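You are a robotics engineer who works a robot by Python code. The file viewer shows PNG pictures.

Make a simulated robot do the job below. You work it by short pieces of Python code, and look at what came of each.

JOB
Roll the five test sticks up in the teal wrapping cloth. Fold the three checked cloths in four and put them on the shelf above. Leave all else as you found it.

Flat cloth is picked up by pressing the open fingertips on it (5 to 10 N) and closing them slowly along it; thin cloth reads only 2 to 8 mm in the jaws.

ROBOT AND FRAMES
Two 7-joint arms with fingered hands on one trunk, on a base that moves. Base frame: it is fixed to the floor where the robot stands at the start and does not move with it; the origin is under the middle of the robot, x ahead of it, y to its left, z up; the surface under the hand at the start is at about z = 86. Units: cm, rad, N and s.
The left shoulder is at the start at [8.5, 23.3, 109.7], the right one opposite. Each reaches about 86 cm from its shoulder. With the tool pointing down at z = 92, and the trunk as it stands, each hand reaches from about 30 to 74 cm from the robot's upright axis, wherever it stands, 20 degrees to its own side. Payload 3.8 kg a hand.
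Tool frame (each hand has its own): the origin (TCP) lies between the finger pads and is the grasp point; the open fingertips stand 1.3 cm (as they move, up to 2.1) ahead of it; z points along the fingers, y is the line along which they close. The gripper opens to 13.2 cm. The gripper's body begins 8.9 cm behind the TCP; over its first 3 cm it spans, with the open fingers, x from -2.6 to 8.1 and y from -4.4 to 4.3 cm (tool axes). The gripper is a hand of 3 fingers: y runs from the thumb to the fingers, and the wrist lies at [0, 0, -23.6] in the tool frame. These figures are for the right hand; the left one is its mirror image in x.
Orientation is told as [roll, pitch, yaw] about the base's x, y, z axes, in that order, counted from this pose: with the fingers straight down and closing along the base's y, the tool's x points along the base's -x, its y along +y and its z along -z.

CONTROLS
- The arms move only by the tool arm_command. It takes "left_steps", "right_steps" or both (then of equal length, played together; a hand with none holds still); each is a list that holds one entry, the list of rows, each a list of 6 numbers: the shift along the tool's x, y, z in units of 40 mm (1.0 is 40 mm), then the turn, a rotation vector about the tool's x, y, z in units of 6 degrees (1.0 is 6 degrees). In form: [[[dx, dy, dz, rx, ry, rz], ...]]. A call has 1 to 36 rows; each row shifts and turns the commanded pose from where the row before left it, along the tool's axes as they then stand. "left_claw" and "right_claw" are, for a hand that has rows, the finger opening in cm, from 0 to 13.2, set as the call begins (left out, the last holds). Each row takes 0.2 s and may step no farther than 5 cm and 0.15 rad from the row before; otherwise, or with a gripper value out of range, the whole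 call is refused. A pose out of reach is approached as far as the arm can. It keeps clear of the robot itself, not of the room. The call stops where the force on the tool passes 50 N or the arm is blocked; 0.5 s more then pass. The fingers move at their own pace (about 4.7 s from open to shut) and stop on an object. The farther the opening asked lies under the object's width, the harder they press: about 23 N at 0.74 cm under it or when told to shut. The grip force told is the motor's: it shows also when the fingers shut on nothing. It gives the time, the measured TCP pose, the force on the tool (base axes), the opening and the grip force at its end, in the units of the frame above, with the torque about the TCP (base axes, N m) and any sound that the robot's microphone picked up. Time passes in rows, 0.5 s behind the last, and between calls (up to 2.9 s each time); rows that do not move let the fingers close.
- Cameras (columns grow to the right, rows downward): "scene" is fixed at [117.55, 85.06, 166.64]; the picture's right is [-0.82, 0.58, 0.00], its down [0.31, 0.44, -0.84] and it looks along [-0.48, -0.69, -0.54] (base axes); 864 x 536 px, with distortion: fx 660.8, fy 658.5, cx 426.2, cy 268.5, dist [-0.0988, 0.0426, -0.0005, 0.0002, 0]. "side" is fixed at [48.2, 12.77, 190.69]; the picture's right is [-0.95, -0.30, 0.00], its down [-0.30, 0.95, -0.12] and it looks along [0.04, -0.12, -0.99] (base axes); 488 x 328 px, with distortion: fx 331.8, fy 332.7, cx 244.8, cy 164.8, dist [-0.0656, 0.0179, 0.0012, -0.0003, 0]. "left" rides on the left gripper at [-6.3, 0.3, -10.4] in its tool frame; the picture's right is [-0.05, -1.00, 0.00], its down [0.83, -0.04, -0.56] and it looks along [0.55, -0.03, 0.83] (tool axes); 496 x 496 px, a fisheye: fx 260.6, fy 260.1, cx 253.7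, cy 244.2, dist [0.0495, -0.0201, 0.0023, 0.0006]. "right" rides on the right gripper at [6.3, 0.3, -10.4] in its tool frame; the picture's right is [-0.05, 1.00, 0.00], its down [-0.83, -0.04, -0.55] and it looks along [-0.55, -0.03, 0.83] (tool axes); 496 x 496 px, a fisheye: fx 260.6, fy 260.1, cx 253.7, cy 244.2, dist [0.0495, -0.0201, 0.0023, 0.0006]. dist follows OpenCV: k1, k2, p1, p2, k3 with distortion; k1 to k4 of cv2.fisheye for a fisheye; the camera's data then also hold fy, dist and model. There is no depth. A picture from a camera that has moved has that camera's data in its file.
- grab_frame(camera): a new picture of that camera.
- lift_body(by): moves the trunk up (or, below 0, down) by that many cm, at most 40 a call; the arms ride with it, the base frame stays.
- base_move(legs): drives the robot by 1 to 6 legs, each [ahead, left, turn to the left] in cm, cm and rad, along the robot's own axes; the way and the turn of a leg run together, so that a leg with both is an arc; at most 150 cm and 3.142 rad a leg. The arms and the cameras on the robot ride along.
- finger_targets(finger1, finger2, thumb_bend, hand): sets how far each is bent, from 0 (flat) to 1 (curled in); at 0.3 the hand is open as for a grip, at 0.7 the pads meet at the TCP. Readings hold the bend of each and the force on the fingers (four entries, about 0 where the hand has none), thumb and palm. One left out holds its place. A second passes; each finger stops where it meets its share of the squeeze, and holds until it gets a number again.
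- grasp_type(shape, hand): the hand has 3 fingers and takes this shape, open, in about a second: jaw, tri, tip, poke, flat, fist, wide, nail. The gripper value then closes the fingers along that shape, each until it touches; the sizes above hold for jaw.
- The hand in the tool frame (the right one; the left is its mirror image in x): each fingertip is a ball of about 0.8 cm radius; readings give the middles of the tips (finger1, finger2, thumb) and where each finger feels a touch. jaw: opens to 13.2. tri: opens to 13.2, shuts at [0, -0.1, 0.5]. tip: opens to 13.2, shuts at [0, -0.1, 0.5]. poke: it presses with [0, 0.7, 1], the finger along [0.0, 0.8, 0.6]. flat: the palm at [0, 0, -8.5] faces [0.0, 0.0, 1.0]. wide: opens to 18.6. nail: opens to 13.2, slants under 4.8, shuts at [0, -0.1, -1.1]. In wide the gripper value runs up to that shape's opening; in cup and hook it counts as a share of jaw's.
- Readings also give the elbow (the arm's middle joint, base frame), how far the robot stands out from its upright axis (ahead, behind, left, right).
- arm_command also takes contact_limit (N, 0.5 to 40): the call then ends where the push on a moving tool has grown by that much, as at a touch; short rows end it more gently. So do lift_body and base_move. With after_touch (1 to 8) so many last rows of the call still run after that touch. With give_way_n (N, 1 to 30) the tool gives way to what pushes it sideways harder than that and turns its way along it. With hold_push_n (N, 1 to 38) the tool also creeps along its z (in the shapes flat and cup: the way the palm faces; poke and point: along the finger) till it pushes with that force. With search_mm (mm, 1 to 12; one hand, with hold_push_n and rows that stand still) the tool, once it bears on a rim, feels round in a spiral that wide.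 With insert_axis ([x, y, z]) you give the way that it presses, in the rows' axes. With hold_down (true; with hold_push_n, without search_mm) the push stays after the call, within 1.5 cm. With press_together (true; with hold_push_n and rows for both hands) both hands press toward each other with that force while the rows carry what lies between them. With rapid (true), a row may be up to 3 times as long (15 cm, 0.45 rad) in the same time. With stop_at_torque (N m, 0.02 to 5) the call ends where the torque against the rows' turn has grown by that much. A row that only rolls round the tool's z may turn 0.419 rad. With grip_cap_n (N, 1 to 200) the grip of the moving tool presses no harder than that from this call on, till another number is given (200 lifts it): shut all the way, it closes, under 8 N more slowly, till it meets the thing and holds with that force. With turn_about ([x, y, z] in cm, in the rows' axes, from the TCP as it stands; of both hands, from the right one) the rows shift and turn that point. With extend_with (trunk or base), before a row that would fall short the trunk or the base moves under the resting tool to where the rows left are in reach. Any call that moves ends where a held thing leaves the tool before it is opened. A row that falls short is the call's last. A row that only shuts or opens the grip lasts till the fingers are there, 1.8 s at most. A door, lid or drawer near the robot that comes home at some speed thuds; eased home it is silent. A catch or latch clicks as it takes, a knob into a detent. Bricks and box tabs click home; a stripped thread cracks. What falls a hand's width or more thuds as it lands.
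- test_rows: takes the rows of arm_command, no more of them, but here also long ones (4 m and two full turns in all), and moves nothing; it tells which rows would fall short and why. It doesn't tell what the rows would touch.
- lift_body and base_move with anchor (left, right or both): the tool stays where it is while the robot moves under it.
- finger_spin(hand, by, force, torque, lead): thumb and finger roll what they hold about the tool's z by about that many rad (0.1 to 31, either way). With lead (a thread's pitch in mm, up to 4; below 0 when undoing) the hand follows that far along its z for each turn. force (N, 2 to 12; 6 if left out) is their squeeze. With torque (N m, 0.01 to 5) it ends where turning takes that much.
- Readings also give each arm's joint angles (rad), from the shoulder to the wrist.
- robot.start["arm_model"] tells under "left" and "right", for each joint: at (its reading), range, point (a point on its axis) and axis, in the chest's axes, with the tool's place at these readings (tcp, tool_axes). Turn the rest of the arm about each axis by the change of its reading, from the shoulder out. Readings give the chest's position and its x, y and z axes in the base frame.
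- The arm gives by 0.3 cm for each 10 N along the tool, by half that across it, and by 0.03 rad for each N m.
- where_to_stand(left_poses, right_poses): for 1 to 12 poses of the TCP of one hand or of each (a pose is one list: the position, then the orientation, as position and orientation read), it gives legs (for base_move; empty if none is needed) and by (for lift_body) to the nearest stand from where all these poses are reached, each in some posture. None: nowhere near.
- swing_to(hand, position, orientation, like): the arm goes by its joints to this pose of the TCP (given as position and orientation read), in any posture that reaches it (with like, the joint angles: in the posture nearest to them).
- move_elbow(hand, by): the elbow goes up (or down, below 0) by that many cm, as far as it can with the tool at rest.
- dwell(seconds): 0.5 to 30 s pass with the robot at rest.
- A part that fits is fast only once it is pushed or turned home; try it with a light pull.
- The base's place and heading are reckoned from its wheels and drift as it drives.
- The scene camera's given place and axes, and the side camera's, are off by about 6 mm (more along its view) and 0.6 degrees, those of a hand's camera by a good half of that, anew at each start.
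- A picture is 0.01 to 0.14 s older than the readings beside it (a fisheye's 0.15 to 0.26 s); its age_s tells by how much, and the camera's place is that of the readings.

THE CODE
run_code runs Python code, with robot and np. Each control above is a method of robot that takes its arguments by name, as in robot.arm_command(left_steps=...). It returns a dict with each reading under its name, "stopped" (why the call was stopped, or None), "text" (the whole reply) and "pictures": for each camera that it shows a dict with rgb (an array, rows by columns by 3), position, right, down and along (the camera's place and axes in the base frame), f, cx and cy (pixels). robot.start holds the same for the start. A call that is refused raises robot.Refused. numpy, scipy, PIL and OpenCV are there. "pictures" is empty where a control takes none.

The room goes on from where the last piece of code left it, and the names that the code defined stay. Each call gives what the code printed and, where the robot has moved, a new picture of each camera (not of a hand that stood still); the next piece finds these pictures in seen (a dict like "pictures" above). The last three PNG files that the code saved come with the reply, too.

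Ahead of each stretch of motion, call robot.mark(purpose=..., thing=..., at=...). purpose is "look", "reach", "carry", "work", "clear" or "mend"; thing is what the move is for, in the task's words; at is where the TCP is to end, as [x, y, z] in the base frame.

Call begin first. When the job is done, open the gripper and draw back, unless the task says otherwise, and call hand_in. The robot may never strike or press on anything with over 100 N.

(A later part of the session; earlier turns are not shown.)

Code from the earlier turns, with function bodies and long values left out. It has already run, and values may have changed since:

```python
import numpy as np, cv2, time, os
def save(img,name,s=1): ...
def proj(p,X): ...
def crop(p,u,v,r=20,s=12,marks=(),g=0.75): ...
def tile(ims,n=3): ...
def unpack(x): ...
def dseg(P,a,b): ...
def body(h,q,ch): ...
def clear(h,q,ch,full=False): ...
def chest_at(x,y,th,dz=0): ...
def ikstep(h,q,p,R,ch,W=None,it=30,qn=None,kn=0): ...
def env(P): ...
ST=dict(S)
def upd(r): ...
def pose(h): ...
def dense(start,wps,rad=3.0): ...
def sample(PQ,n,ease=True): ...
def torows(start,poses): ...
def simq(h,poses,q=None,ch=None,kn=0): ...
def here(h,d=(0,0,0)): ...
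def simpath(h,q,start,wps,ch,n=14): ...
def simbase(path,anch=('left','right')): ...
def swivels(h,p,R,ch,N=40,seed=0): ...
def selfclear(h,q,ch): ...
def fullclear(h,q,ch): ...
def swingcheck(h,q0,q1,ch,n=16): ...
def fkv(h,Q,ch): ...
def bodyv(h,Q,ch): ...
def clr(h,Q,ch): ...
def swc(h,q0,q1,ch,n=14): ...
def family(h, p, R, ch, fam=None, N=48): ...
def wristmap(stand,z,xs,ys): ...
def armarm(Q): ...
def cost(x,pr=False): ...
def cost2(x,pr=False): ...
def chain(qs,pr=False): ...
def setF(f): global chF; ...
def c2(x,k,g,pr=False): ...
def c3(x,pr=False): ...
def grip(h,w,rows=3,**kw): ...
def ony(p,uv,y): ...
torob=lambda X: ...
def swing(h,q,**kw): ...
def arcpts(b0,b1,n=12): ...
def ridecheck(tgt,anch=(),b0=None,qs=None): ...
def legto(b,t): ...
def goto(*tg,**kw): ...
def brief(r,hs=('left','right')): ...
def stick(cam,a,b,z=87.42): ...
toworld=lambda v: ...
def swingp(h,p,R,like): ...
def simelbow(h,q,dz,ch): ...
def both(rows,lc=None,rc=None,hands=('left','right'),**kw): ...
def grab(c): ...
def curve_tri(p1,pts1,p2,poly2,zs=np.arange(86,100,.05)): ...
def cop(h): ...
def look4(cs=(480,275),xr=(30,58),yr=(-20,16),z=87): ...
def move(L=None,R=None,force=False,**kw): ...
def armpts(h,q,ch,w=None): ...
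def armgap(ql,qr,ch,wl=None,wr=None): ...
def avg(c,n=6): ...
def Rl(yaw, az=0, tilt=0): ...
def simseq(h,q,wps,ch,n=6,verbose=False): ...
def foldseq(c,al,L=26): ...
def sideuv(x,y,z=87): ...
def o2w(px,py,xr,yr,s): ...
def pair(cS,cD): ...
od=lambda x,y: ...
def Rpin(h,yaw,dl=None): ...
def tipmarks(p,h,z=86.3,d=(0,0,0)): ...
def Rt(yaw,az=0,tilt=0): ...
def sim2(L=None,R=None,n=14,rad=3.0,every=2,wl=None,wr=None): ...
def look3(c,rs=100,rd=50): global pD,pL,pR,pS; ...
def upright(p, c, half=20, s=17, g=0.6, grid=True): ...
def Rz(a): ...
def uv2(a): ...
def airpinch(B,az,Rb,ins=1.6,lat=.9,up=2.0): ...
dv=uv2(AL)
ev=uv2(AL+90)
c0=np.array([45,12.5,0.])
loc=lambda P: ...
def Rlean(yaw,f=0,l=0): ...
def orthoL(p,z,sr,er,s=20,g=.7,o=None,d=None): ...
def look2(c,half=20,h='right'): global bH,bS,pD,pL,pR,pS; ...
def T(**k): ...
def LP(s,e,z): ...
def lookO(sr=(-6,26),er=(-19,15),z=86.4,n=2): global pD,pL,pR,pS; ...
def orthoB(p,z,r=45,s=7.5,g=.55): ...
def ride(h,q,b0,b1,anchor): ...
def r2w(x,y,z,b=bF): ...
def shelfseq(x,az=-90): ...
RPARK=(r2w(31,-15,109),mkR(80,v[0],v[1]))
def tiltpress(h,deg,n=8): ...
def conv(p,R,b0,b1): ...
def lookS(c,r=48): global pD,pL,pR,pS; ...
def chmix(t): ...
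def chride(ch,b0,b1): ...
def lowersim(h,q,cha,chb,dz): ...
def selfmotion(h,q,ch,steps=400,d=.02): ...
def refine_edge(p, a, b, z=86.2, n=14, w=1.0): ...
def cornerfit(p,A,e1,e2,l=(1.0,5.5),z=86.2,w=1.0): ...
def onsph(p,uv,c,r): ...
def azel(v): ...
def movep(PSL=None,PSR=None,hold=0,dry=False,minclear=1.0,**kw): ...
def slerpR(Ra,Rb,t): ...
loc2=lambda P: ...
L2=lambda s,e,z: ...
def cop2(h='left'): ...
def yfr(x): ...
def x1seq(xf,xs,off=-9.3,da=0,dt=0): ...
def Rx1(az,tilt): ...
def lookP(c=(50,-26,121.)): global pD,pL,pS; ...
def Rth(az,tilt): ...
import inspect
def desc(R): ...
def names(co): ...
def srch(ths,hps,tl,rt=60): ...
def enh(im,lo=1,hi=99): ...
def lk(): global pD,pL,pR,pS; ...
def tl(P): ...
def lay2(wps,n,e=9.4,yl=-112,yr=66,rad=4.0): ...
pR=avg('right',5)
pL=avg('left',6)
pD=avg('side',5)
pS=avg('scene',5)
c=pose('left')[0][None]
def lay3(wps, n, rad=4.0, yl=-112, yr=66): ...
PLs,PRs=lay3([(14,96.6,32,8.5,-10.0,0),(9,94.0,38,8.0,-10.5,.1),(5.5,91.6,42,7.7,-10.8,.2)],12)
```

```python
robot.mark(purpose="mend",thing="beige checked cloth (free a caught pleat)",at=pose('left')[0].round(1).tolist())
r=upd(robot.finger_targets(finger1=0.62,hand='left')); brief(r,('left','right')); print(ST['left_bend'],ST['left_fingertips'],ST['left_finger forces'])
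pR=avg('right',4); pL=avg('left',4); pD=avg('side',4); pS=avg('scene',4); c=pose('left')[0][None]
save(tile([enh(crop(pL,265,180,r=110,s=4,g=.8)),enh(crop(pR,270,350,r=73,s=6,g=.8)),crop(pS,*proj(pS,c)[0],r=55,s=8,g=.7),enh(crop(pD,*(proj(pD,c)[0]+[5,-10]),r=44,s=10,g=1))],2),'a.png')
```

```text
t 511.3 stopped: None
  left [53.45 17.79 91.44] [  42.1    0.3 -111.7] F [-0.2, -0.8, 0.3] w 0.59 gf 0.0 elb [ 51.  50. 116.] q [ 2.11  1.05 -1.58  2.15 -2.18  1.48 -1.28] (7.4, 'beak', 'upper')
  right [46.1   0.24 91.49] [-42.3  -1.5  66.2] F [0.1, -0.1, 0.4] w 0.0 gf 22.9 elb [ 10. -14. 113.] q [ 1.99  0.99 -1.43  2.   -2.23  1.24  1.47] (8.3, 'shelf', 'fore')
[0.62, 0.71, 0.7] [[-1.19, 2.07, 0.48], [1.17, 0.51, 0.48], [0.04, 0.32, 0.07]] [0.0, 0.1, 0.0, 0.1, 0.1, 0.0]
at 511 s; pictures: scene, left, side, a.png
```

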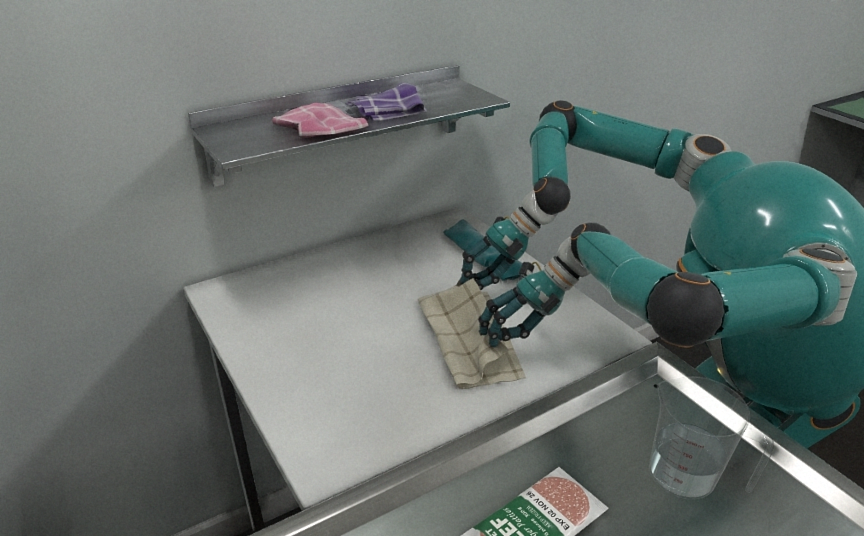

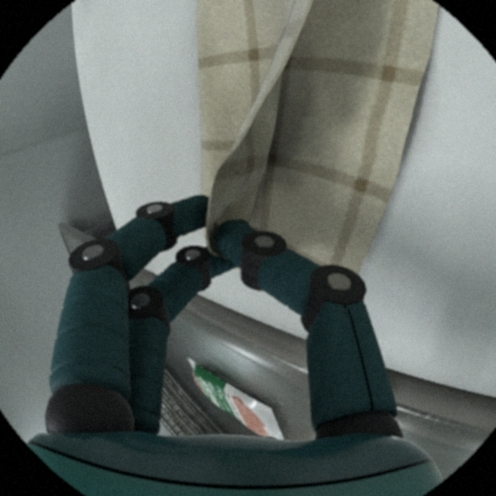

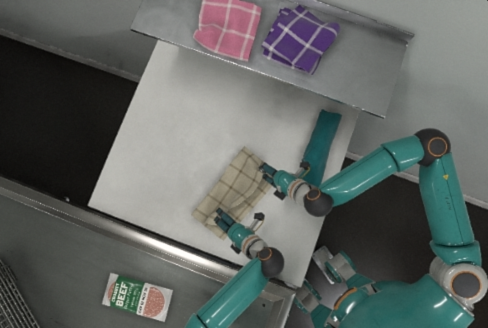

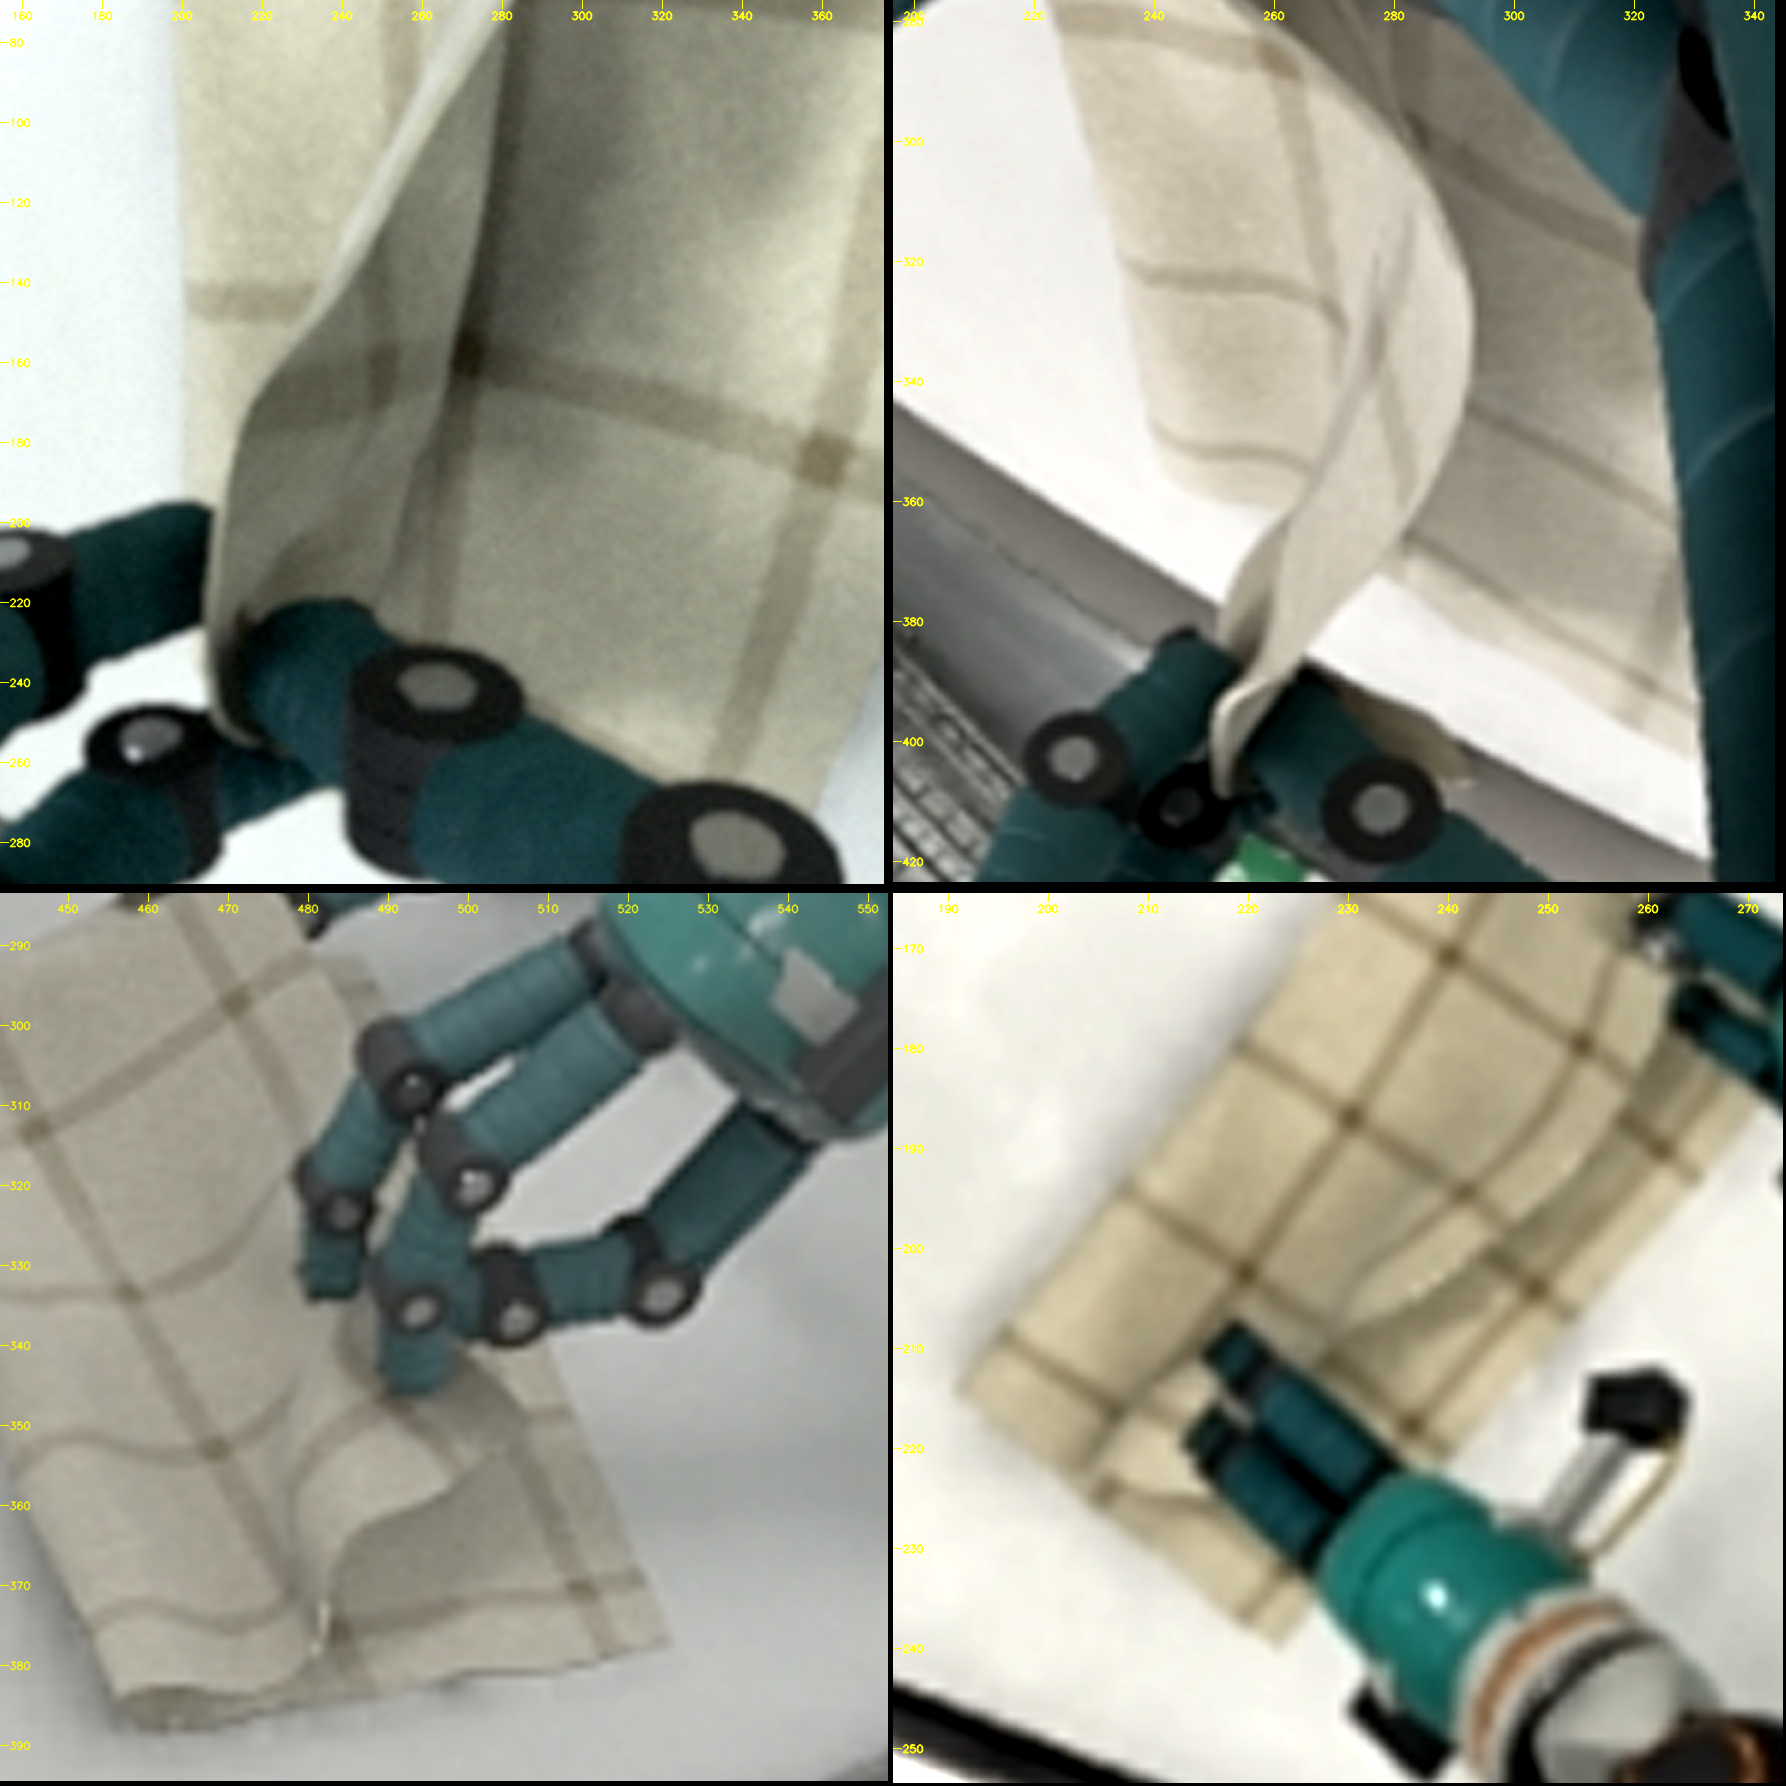

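```python
robot.mark(purpose="work",thing="beige checked cloth (first fold)",at=LP(2.1,-11.1,89.5).round(1).tolist())
move(L=[(LP(4.4,9.7,90.8),Rlean(-112,43,0)),(LP(2.3,10.0,89.4),Rlean(-112,43,0))],R=[(LP(3.9,-11.0,90.6),Rlean(67,43,0)),(LP(2.1,-11.1,89.4),Rlean(68,43,0))],n=8,hold=1,rad=1.5)
lookO(sr=(-8,24))
```

```text
t 513.4 stopped: None
  left [50.8  20.87 89.32] [  42.9    0.  -111.6] F [-0.5, -1.5, 0.3] w 0.65 gf 0.1 elb [ 51.  51. 115.] q [ 2.07  1.08 -1.61  2.31 -2.26  1.55 -1.16] (6.5, 'beak', 'upper')
  right [42.79  1.46 89.36] [-43.    0.2  67.7] F [0.5, 0.8, 0.5] w 0.0 gf 23.1 elb [  9. -15. 112.] q [ 1.96  1.02 -1.47  2.14 -2.32  1.29  1.55] (7.7, 'table', 'hand')
at 513 s; pictures: scene, right, left, side, a.png
```

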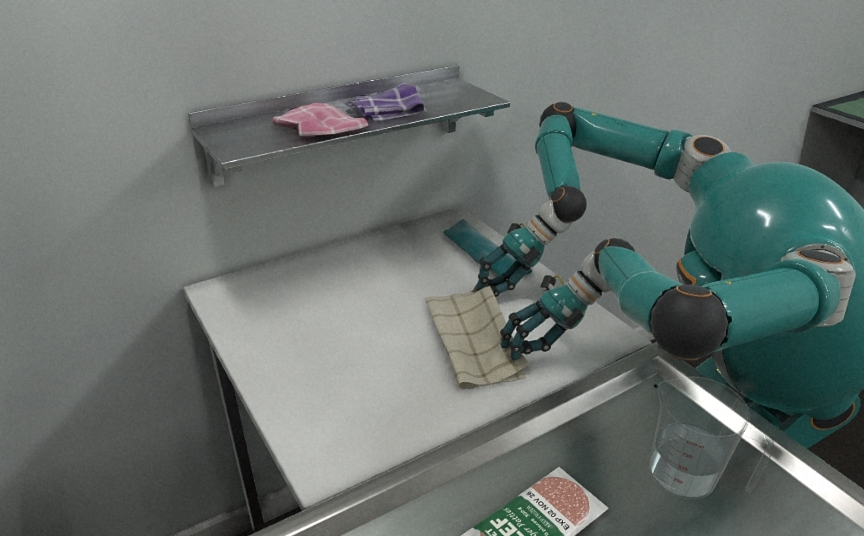

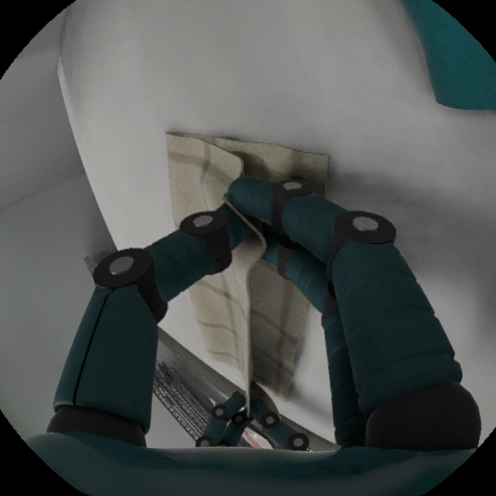

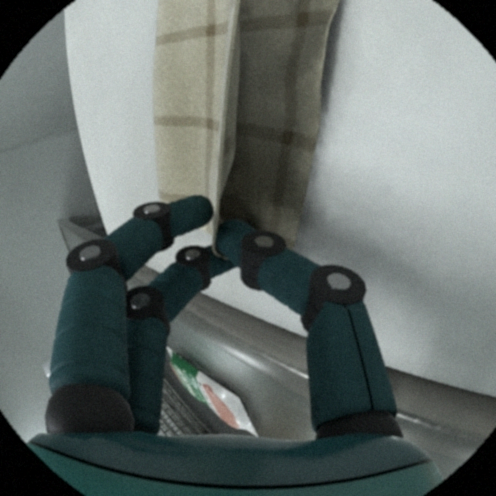

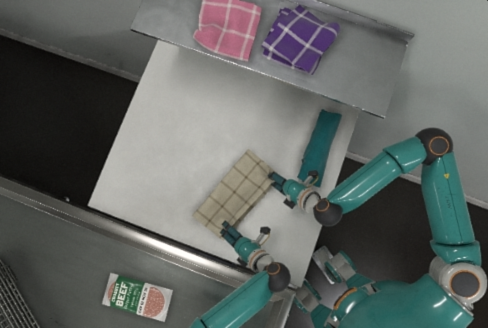

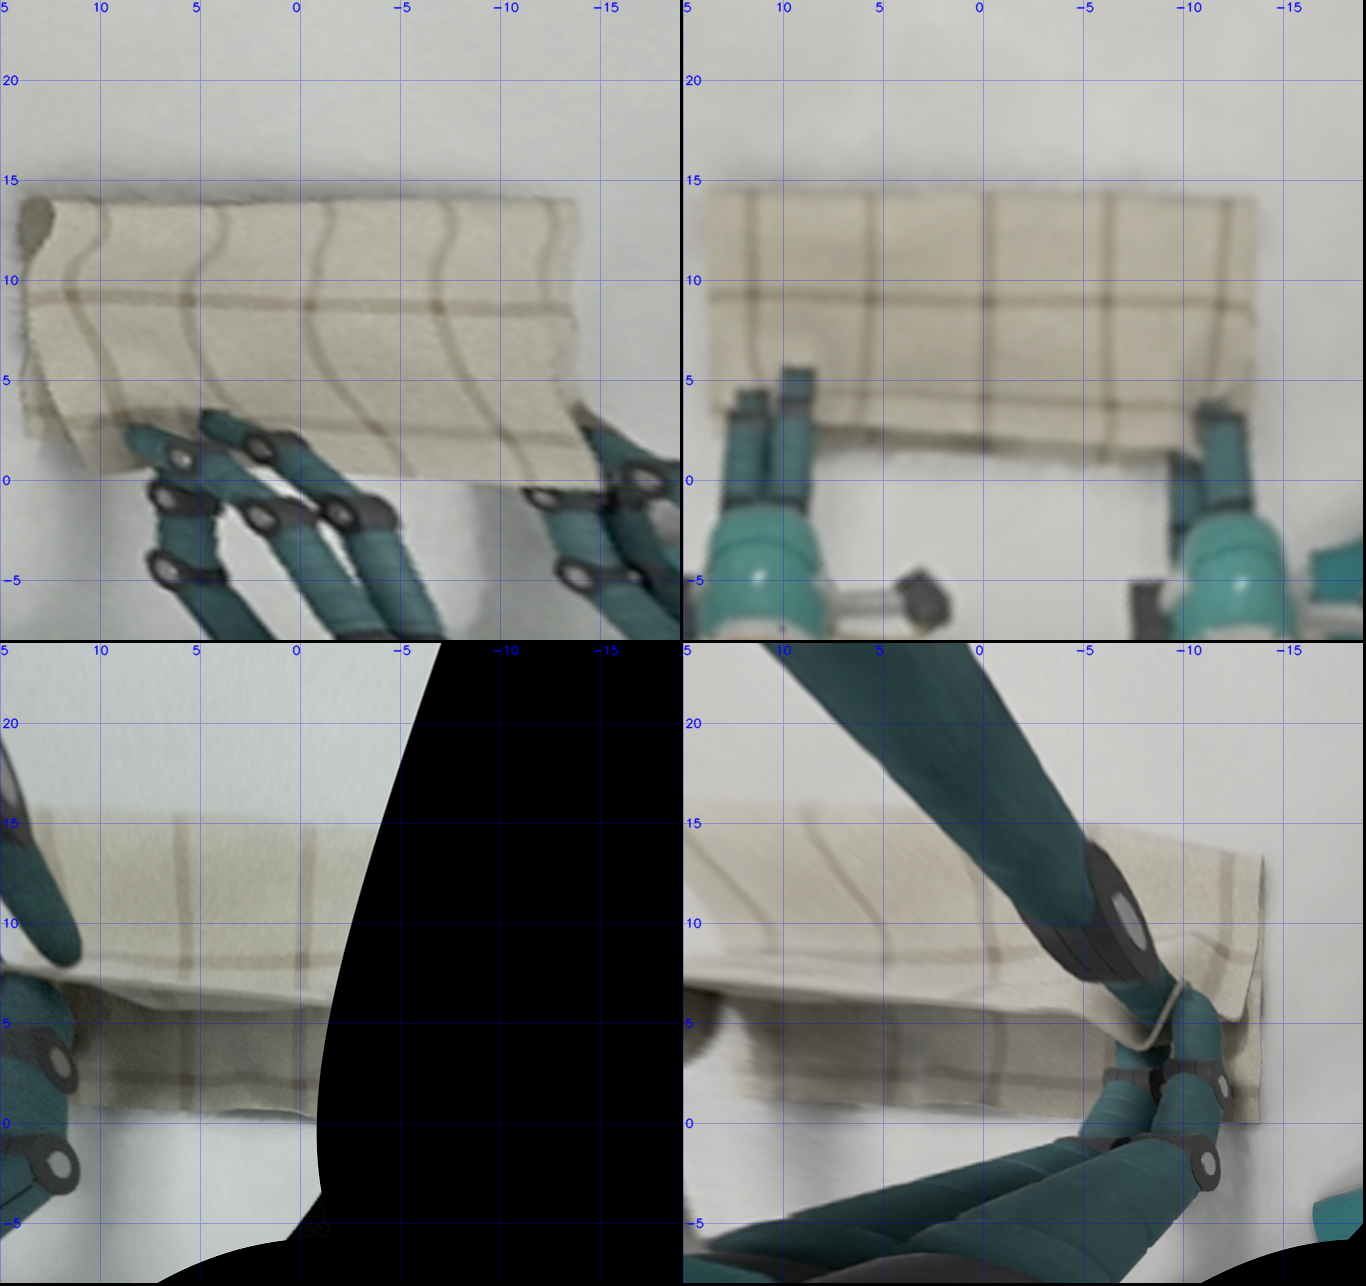

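```python
print(RPARK[0] if isinstance(RPARK,(tuple,list)) else RPARK)
WL=[(LP(-2.2,10,90.6),Rlean(-112,43,0)),(LP(0,7,97.5),Rlean(-80,22,0)),(LP(7.1,0.1,93),Rpin('left',-23.5,.4))]
WR=[(LP(-3,-11.1,90.8),Rlean(68,43,0)),((27,5,104),Rt(74,-10,28)),RPARK]
Q=sim2(WL,WR,n=18,every=2)
```

```text
[ 17.461   8.139 109.   ]
l [47. 22. 91.] q[ 2.1   1.06 -1.56  2.41 -2.18  1.64 -1.05] e0.0 (7.1, 'beak', 'upper') self11 | r [40.  3. 90.] q[ 1.98  1.06 -1.46  2.26 -2.31  1.34  1.6 ] e0.0 (8.5, 'table', 'hand') self16 |  (7.6, 'cam', 'hand')
l [47. 21. 93.] q[ 2.14  1.07 -1.46  2.31 -1.97  1.62 -1.  ] e0.0 (7.9, 'beak', 'upper') self14 | r [37.  3. 92.] q[ 2.02  1.12 -1.42  2.36 -2.21  1.37  1.6 ] e0.0 (10.8, 'table', 'hand') self14 |  (8.3, 'cam', 'hand')
l [47. 20. 95.] q[ 2.16  1.08 -1.38  2.17 -1.78  1.6  -0.97] e0.0 (8.4, 'beak', 'upper') self17 | r [34.  4. 95.] q[ 2.09  1.2  -1.36  2.41 -2.01  1.36  1.53] e0.0 (12.4, 'shelf', 'fore') self14 |  (11.1, 'cam', 'hand')
l [48. 19. 97.] q[ 2.17  1.06 -1.33  2.02 -1.64  1.6  -0.91] e0.0 (8.6, 'beak', 'upper') self18 | r [32.  4. 98.] q[ 2.16  1.28 -1.3   2.43 -1.81  1.36  1.45] e0.0 (12.4, 'wall', 'upper') self14 |  (14.1, 'cam', 'fing')
l [49. 17. 96.] q[ 2.16  0.98 -1.34  1.87 -1.59  1.62 -0.79] e0.0 (8.4, 'beak', 'upper') self17 | r [ 29.   5. 101.] q[ 2.23  1.36 -1.23  2.42 -1.59  1.38  1.35] e0.0 (12.3, 'wall', 'upper') self15 |  (15.0, 'hand', 'fing')
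l [49. 15. 95.] q[ 2.15  0.91 -1.35  1.7  -1.55  1.63 -0.67] e0.0 (8.2, 'beak', 'upper') self17 | r [ 26.   5. 104.] q[ 2.29  1.42 -1.17  2.4  -1.39  1.41  1.25] e0.0 (12.4, 'wall', 'upper') self15 |  (16.5, 'hand', 'fing')
l [50. 13. 95.] q[ 2.13  0.84 -1.35  1.53 -1.5   1.63 -0.56] e0.0 (7.9, 'beak', 'upper') self16 | r [ 23.   6. 106.] q[ 2.33  1.48 -1.11  2.39 -1.18  1.45  1.16] e0.0 (12.4, 'wall', 'upper') self13 |  (19.8, 'hand', 'fing')
l [51. 11. 94.] q[ 2.12  0.76 -1.35  1.35 -1.45  1.63 -0.46] e0.0 (7.8, 'beak', 'upper') self15 | r [ 19.   7. 108.] q[ 2.36  1.53 -1.07  2.36 -0.98  1.5   1.08] e0.0 (12.4, 'wall', 'upper') self11 |  (24.3, 'hand', 'fing')
l [52. 10. 93.] q[ 2.1   0.72 -1.35  1.24 -1.42  1.63 -0.41] e0.0 (7.8, 'beak', 'upper') self15 | r [ 17.   8. 109.] q[ 2.38  1.55 -1.04  2.34 -0.87  1.53  1.05] e0.0 (12.5, 'wall', 'upper') self10 |  (27.3, 'hand', 'fing')
at 513 s; pictures: none, as the robot has not moved
```

```python
robot.mark(purpose="clear",thing="beige checked cloth (first fold done)",at=LP(-2.5,10,91).round(1).tolist())
PLs=[pose('left')]*4+sample(dense(pose('left'),[(LP(-2.6,10,90.9),Rlean(-112,43,0))],1),5)
PRs=[pose('right')]*4+sample(dense(pose('right'),[(LP(-3.0,-11.1,90.9),Rlean(68,43,0))],1),5)
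movep(PLs,PRs,left_claw=2.4,right_claw=2.4)
lookO(sr=(-8,24))
```

```text
sim left (6.5, 'beak', 'upper') 0.0 margin 0.06 [ 2.11  1.06 -1.57  2.45 -2.2   1.67 -1.04]
sim right (7.6, 'table', 'hand') 0.0 margin 0.18 [ 1.99  1.08 -1.45  2.34 -2.3   1.38  1.64]
t 516.5 stopped: None
  left [46.38 22.84 90.91] [  43.1   -0.1 -112.3] F [-0.2, -0.8, 0.4] w 2.52 gf 0.0 elb [ 51.  50. 116.] q [ 2.12  1.06 -1.59  2.46 -2.2   1.66 -1.04] (7.3, 'beak', 'upper')
  right [38.09  3.24 90.94] [-43.2  -0.3  68.2] F [0.1, -0.1, 0.4] w 2.41 gf 0.2 elb [  7. -16. 114.] q [ 1.99  1.09 -1.45  2.34 -2.31  1.37  1.64] (9.2, 'table', 'hand')
at 517 s; pictures: scene, right, left, side, a.png
```

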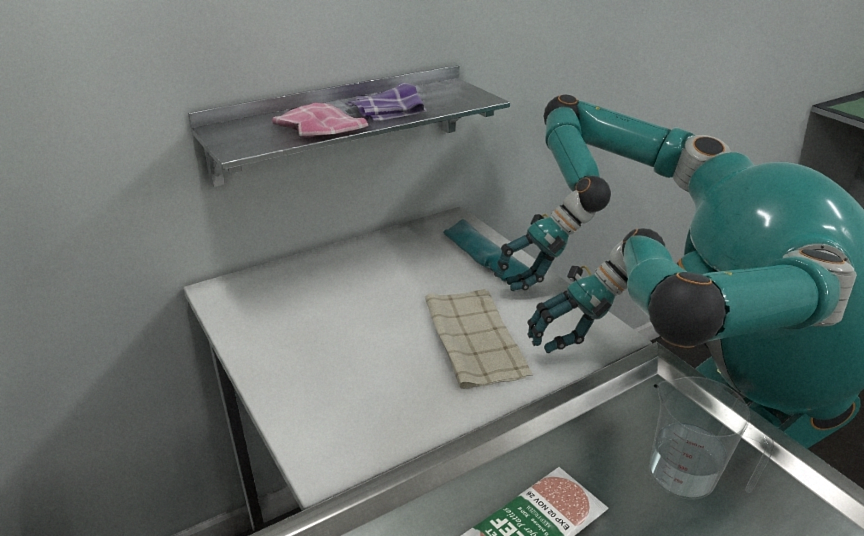

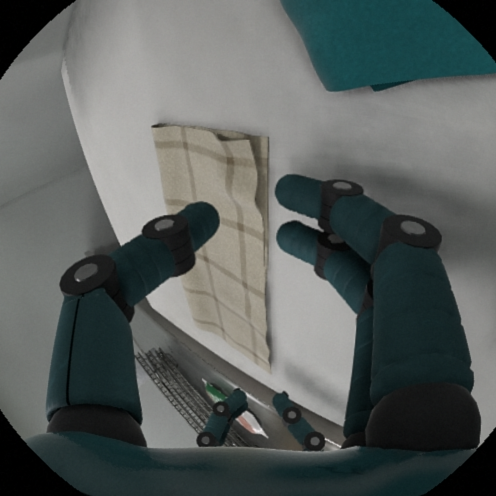

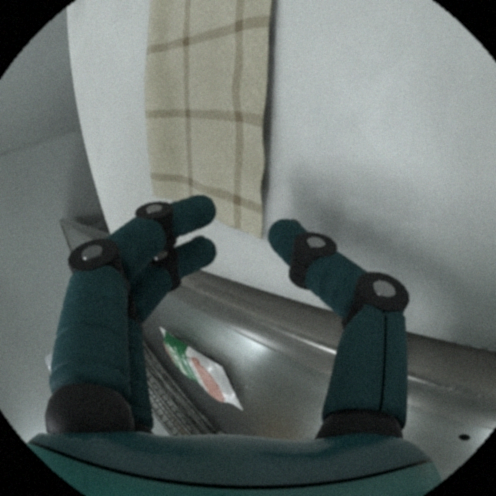

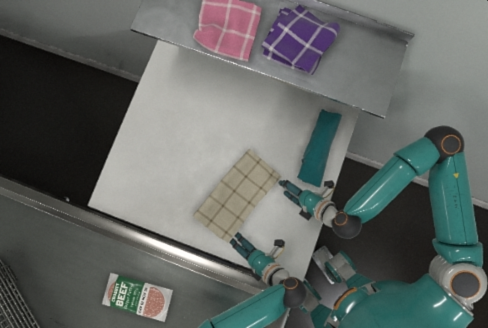

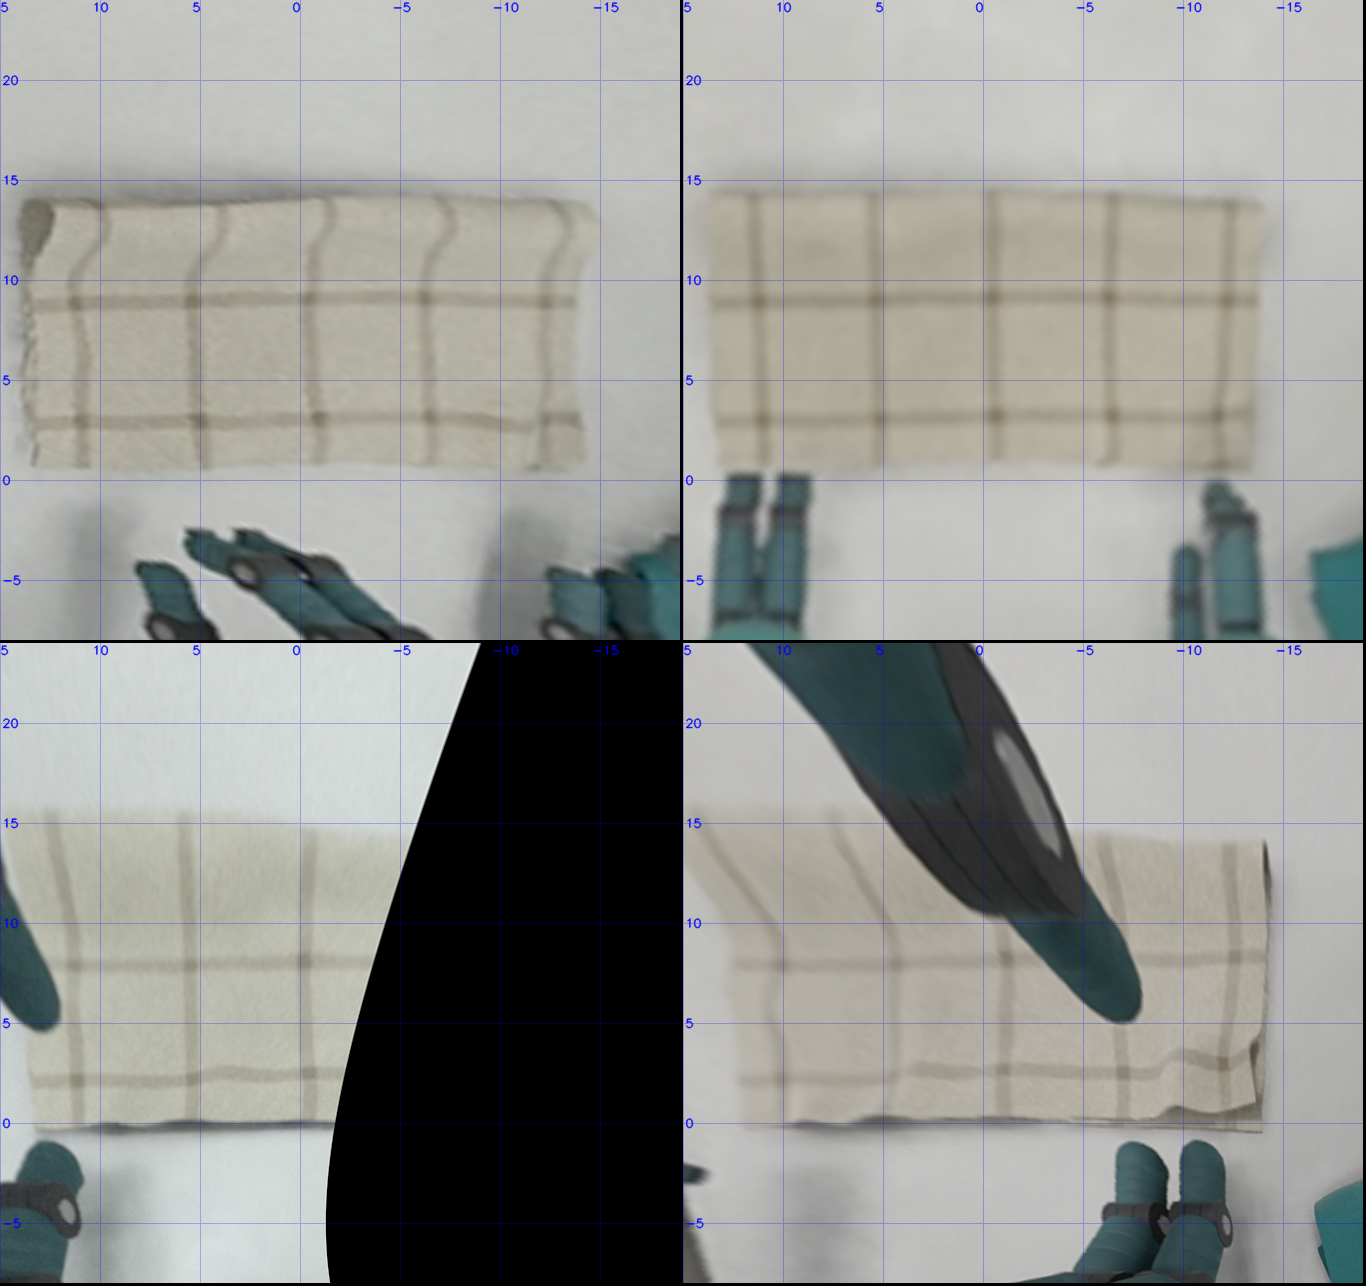

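```python
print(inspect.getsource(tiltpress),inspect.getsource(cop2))
robot.mark(purpose="reach",thing="beige checked cloth (middle of the strip)",at=LP(6.7,-0.15,88).round(1).tolist())
WL=[(LP(0,7,97),Rlean(-80,22,0)),(LP(6.2,0.3,94),Rlean(-30,2,0)),(LP(6.7,-0.15,90.3),Rpin('left',-22.5,.4))]
WR=[((27,5,104),Rt(74,-10,28)),RPARK]
move(L=WL,R=WR,n=16,hold=1,lc=5.5)
lookO(sr=(-8,24))
```

```text
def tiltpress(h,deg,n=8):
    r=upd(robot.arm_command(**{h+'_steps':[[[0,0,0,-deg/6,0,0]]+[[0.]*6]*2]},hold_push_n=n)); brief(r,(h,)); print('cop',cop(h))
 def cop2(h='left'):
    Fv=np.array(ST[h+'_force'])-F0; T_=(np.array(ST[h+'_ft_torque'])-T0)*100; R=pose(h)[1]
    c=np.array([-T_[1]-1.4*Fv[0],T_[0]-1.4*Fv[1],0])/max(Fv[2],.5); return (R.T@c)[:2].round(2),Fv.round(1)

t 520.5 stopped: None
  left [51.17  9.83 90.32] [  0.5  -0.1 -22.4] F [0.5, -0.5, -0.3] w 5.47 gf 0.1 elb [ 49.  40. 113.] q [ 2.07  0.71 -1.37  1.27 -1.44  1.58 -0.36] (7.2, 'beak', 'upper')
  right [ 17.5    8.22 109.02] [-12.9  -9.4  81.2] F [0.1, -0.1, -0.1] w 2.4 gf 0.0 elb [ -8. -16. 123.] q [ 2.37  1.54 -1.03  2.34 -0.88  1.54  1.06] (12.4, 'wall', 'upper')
at 521 s; pictures: scene, right, left, side, a.png
```

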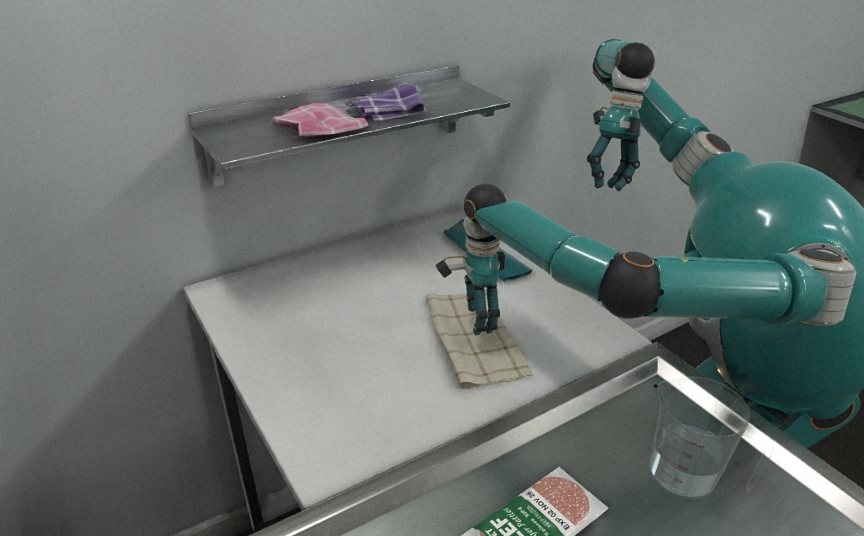

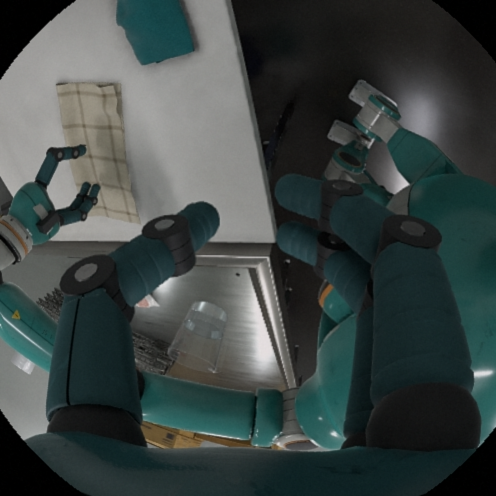

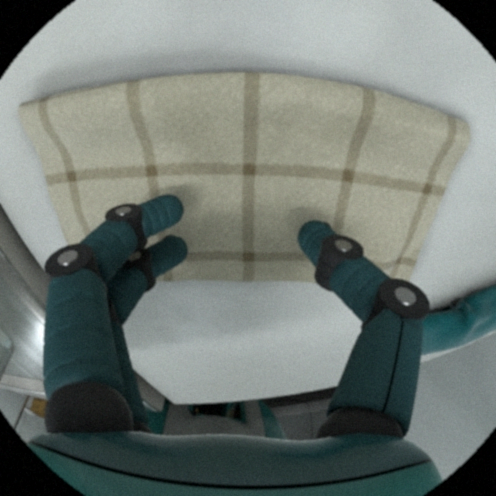

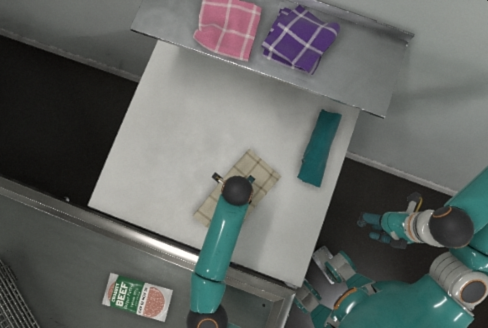

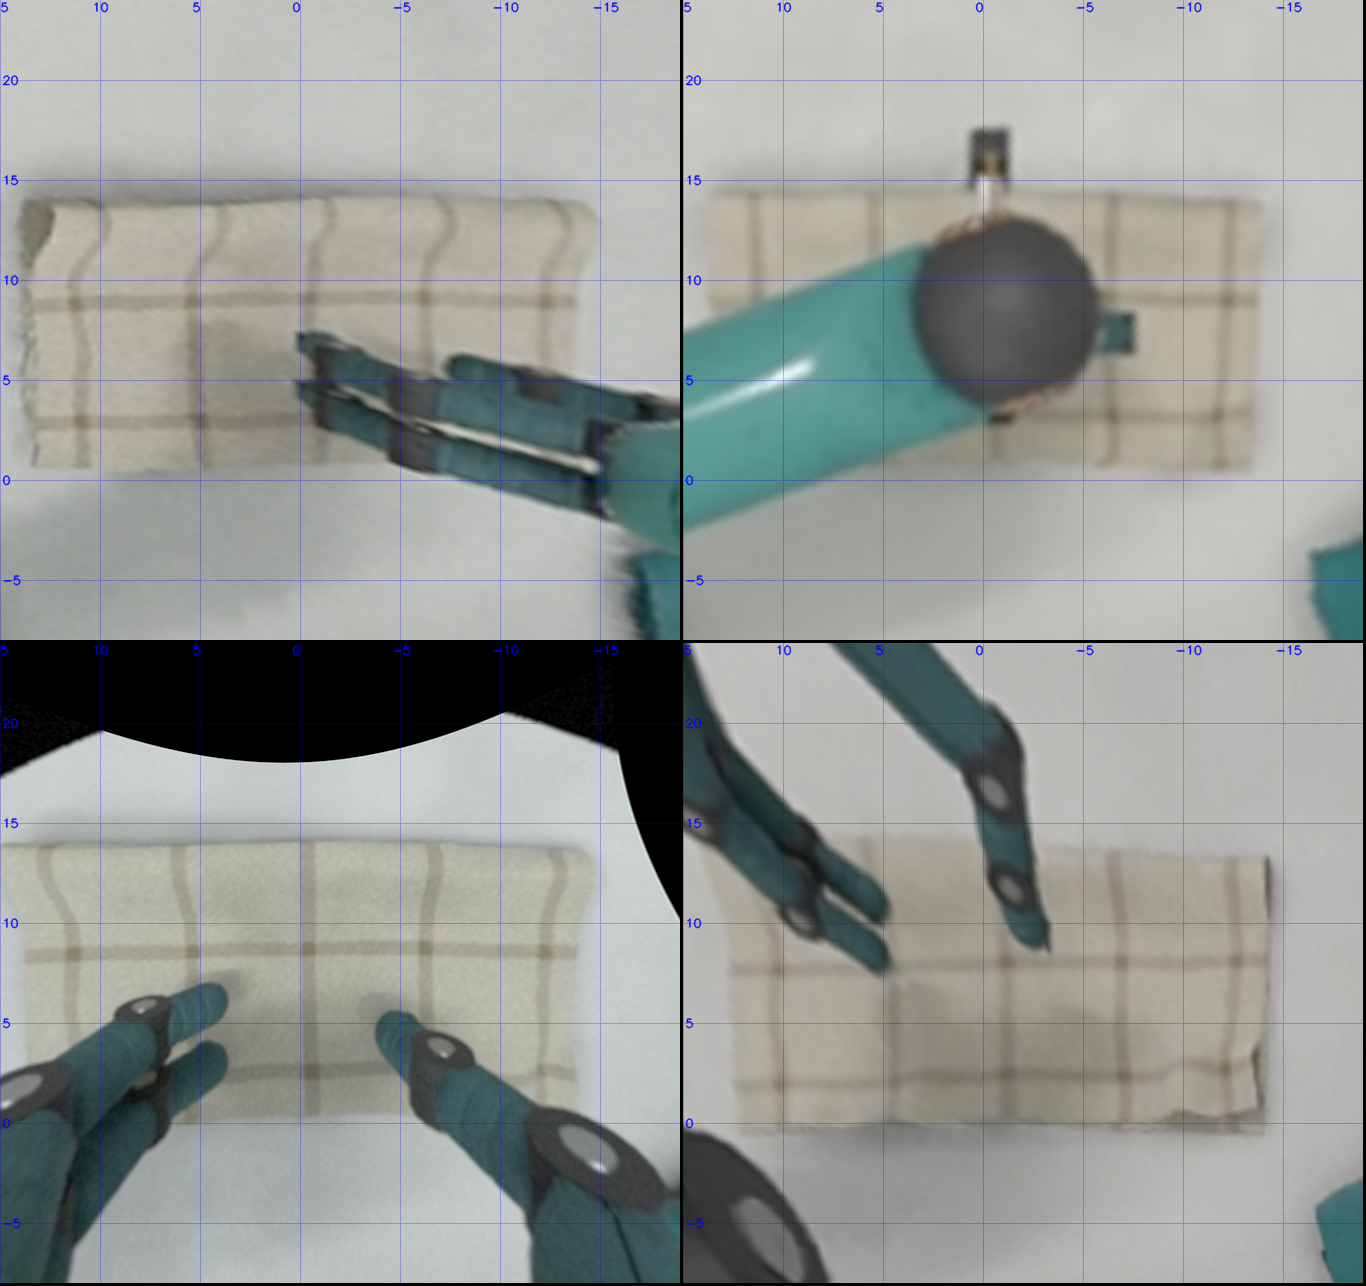

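```python
robot.mark(purpose="work",thing="beige checked cloth (pinch the middle for the second fold)",at=LP(7.0,-0.1,87.6).round(1).tolist())
move(L=[(LP(7.0,-0.1,88.0),Rpin('left',-21.8,.4))],n=4,hold=2)
F0=np.array(ST['left_force']); T0=np.array(ST['left_ft_torque'])
both(4,hands=('left',),hold_push_n=8); print(cop2(),ST['left_touch'],ST['left_finger forces'])
```

```text
t 521.8 stopped: None
  left [51.44  9.72 87.98] [  0.5  -0.1 -21.9] F [0.2, -0.6, -0.2] w 5.47 gf 0.0 elb [ 49.  39. 112.] q [ 2.04  0.7  -1.39  1.26 -1.46  1.54 -0.36] (6.6, 'beak', 'upper')
t 523.0 stopped: None
  left [51.45  9.7  87.41] [  0.3  -0.3 -21.9] F [-0.1, 0.6, 9.1] w 5.54 gf 0.1 elb [ 49.  39. 112.] q [ 2.02  0.7  -1.39  1.26 -1.47  1.53 -0.36] (6.4, 'beak', 'upper')
(array([0.43, 0.33]), array([-0.3,  1.2,  9.3])) [None, None, [-0.37, -3.22, 1.42]] [0.0, 0.1, 0.0, 0.1, 0.0, 0.0]
at 523 s; pictures: scene, left, side
```

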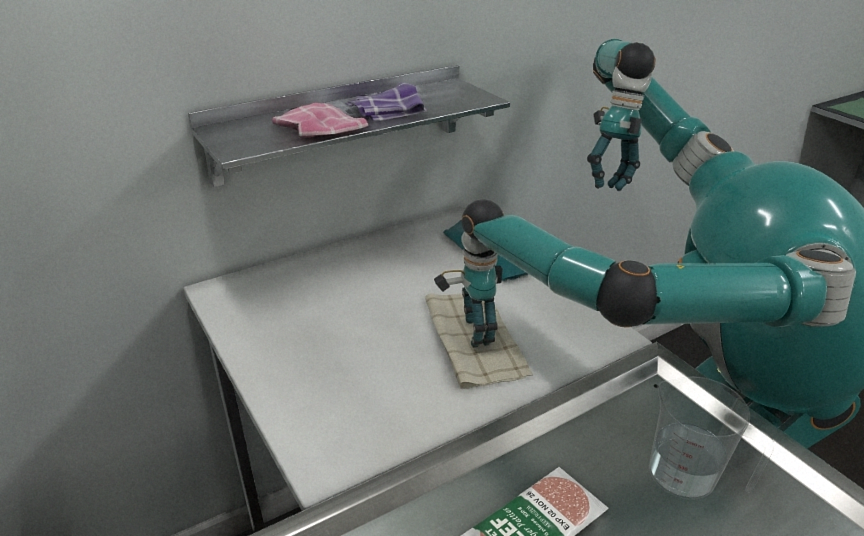

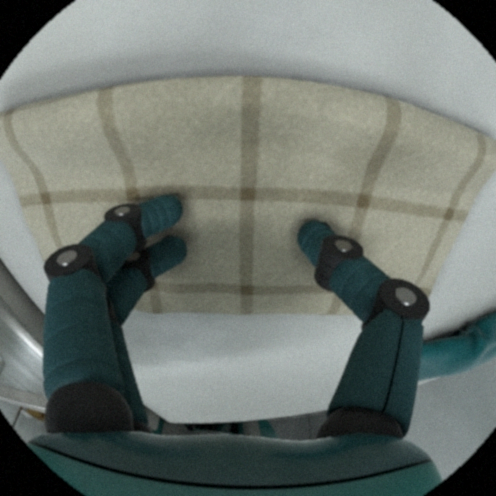

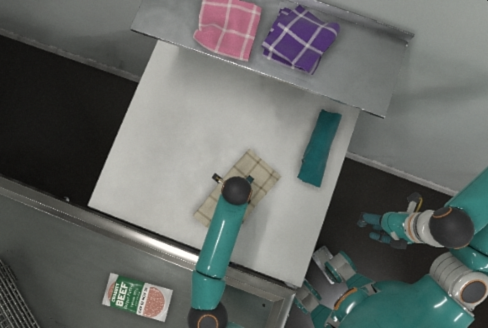

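```python
both(12,lc=0,hands=('left',),hold_push_n=8); print(cop2(),ST['left_fingertips'])
lookO(sr=(-8,24))
```

```text
t 528.6 stopped: None
  left [51.4   9.62 87.48] [  0.2  -0.3 -21.9] F [-0.4, -0.4, 8.5] w 0.0 gf 23.4 elb [ 49.  39. 112.] q [ 2.02  0.7  -1.39  1.27 -1.47  1.53 -0.36] (6.4, 'beak', 'upper')
(array([ 0.3 , -1.15]), array([-0.6,  0.2,  8.7])) [[-1.17, 0.47, 0.5], [1.16, 0.62, 0.51], [-0.01, -0.96, 0.45]]
at 529 s; pictures: scene, left, side, a.png
```

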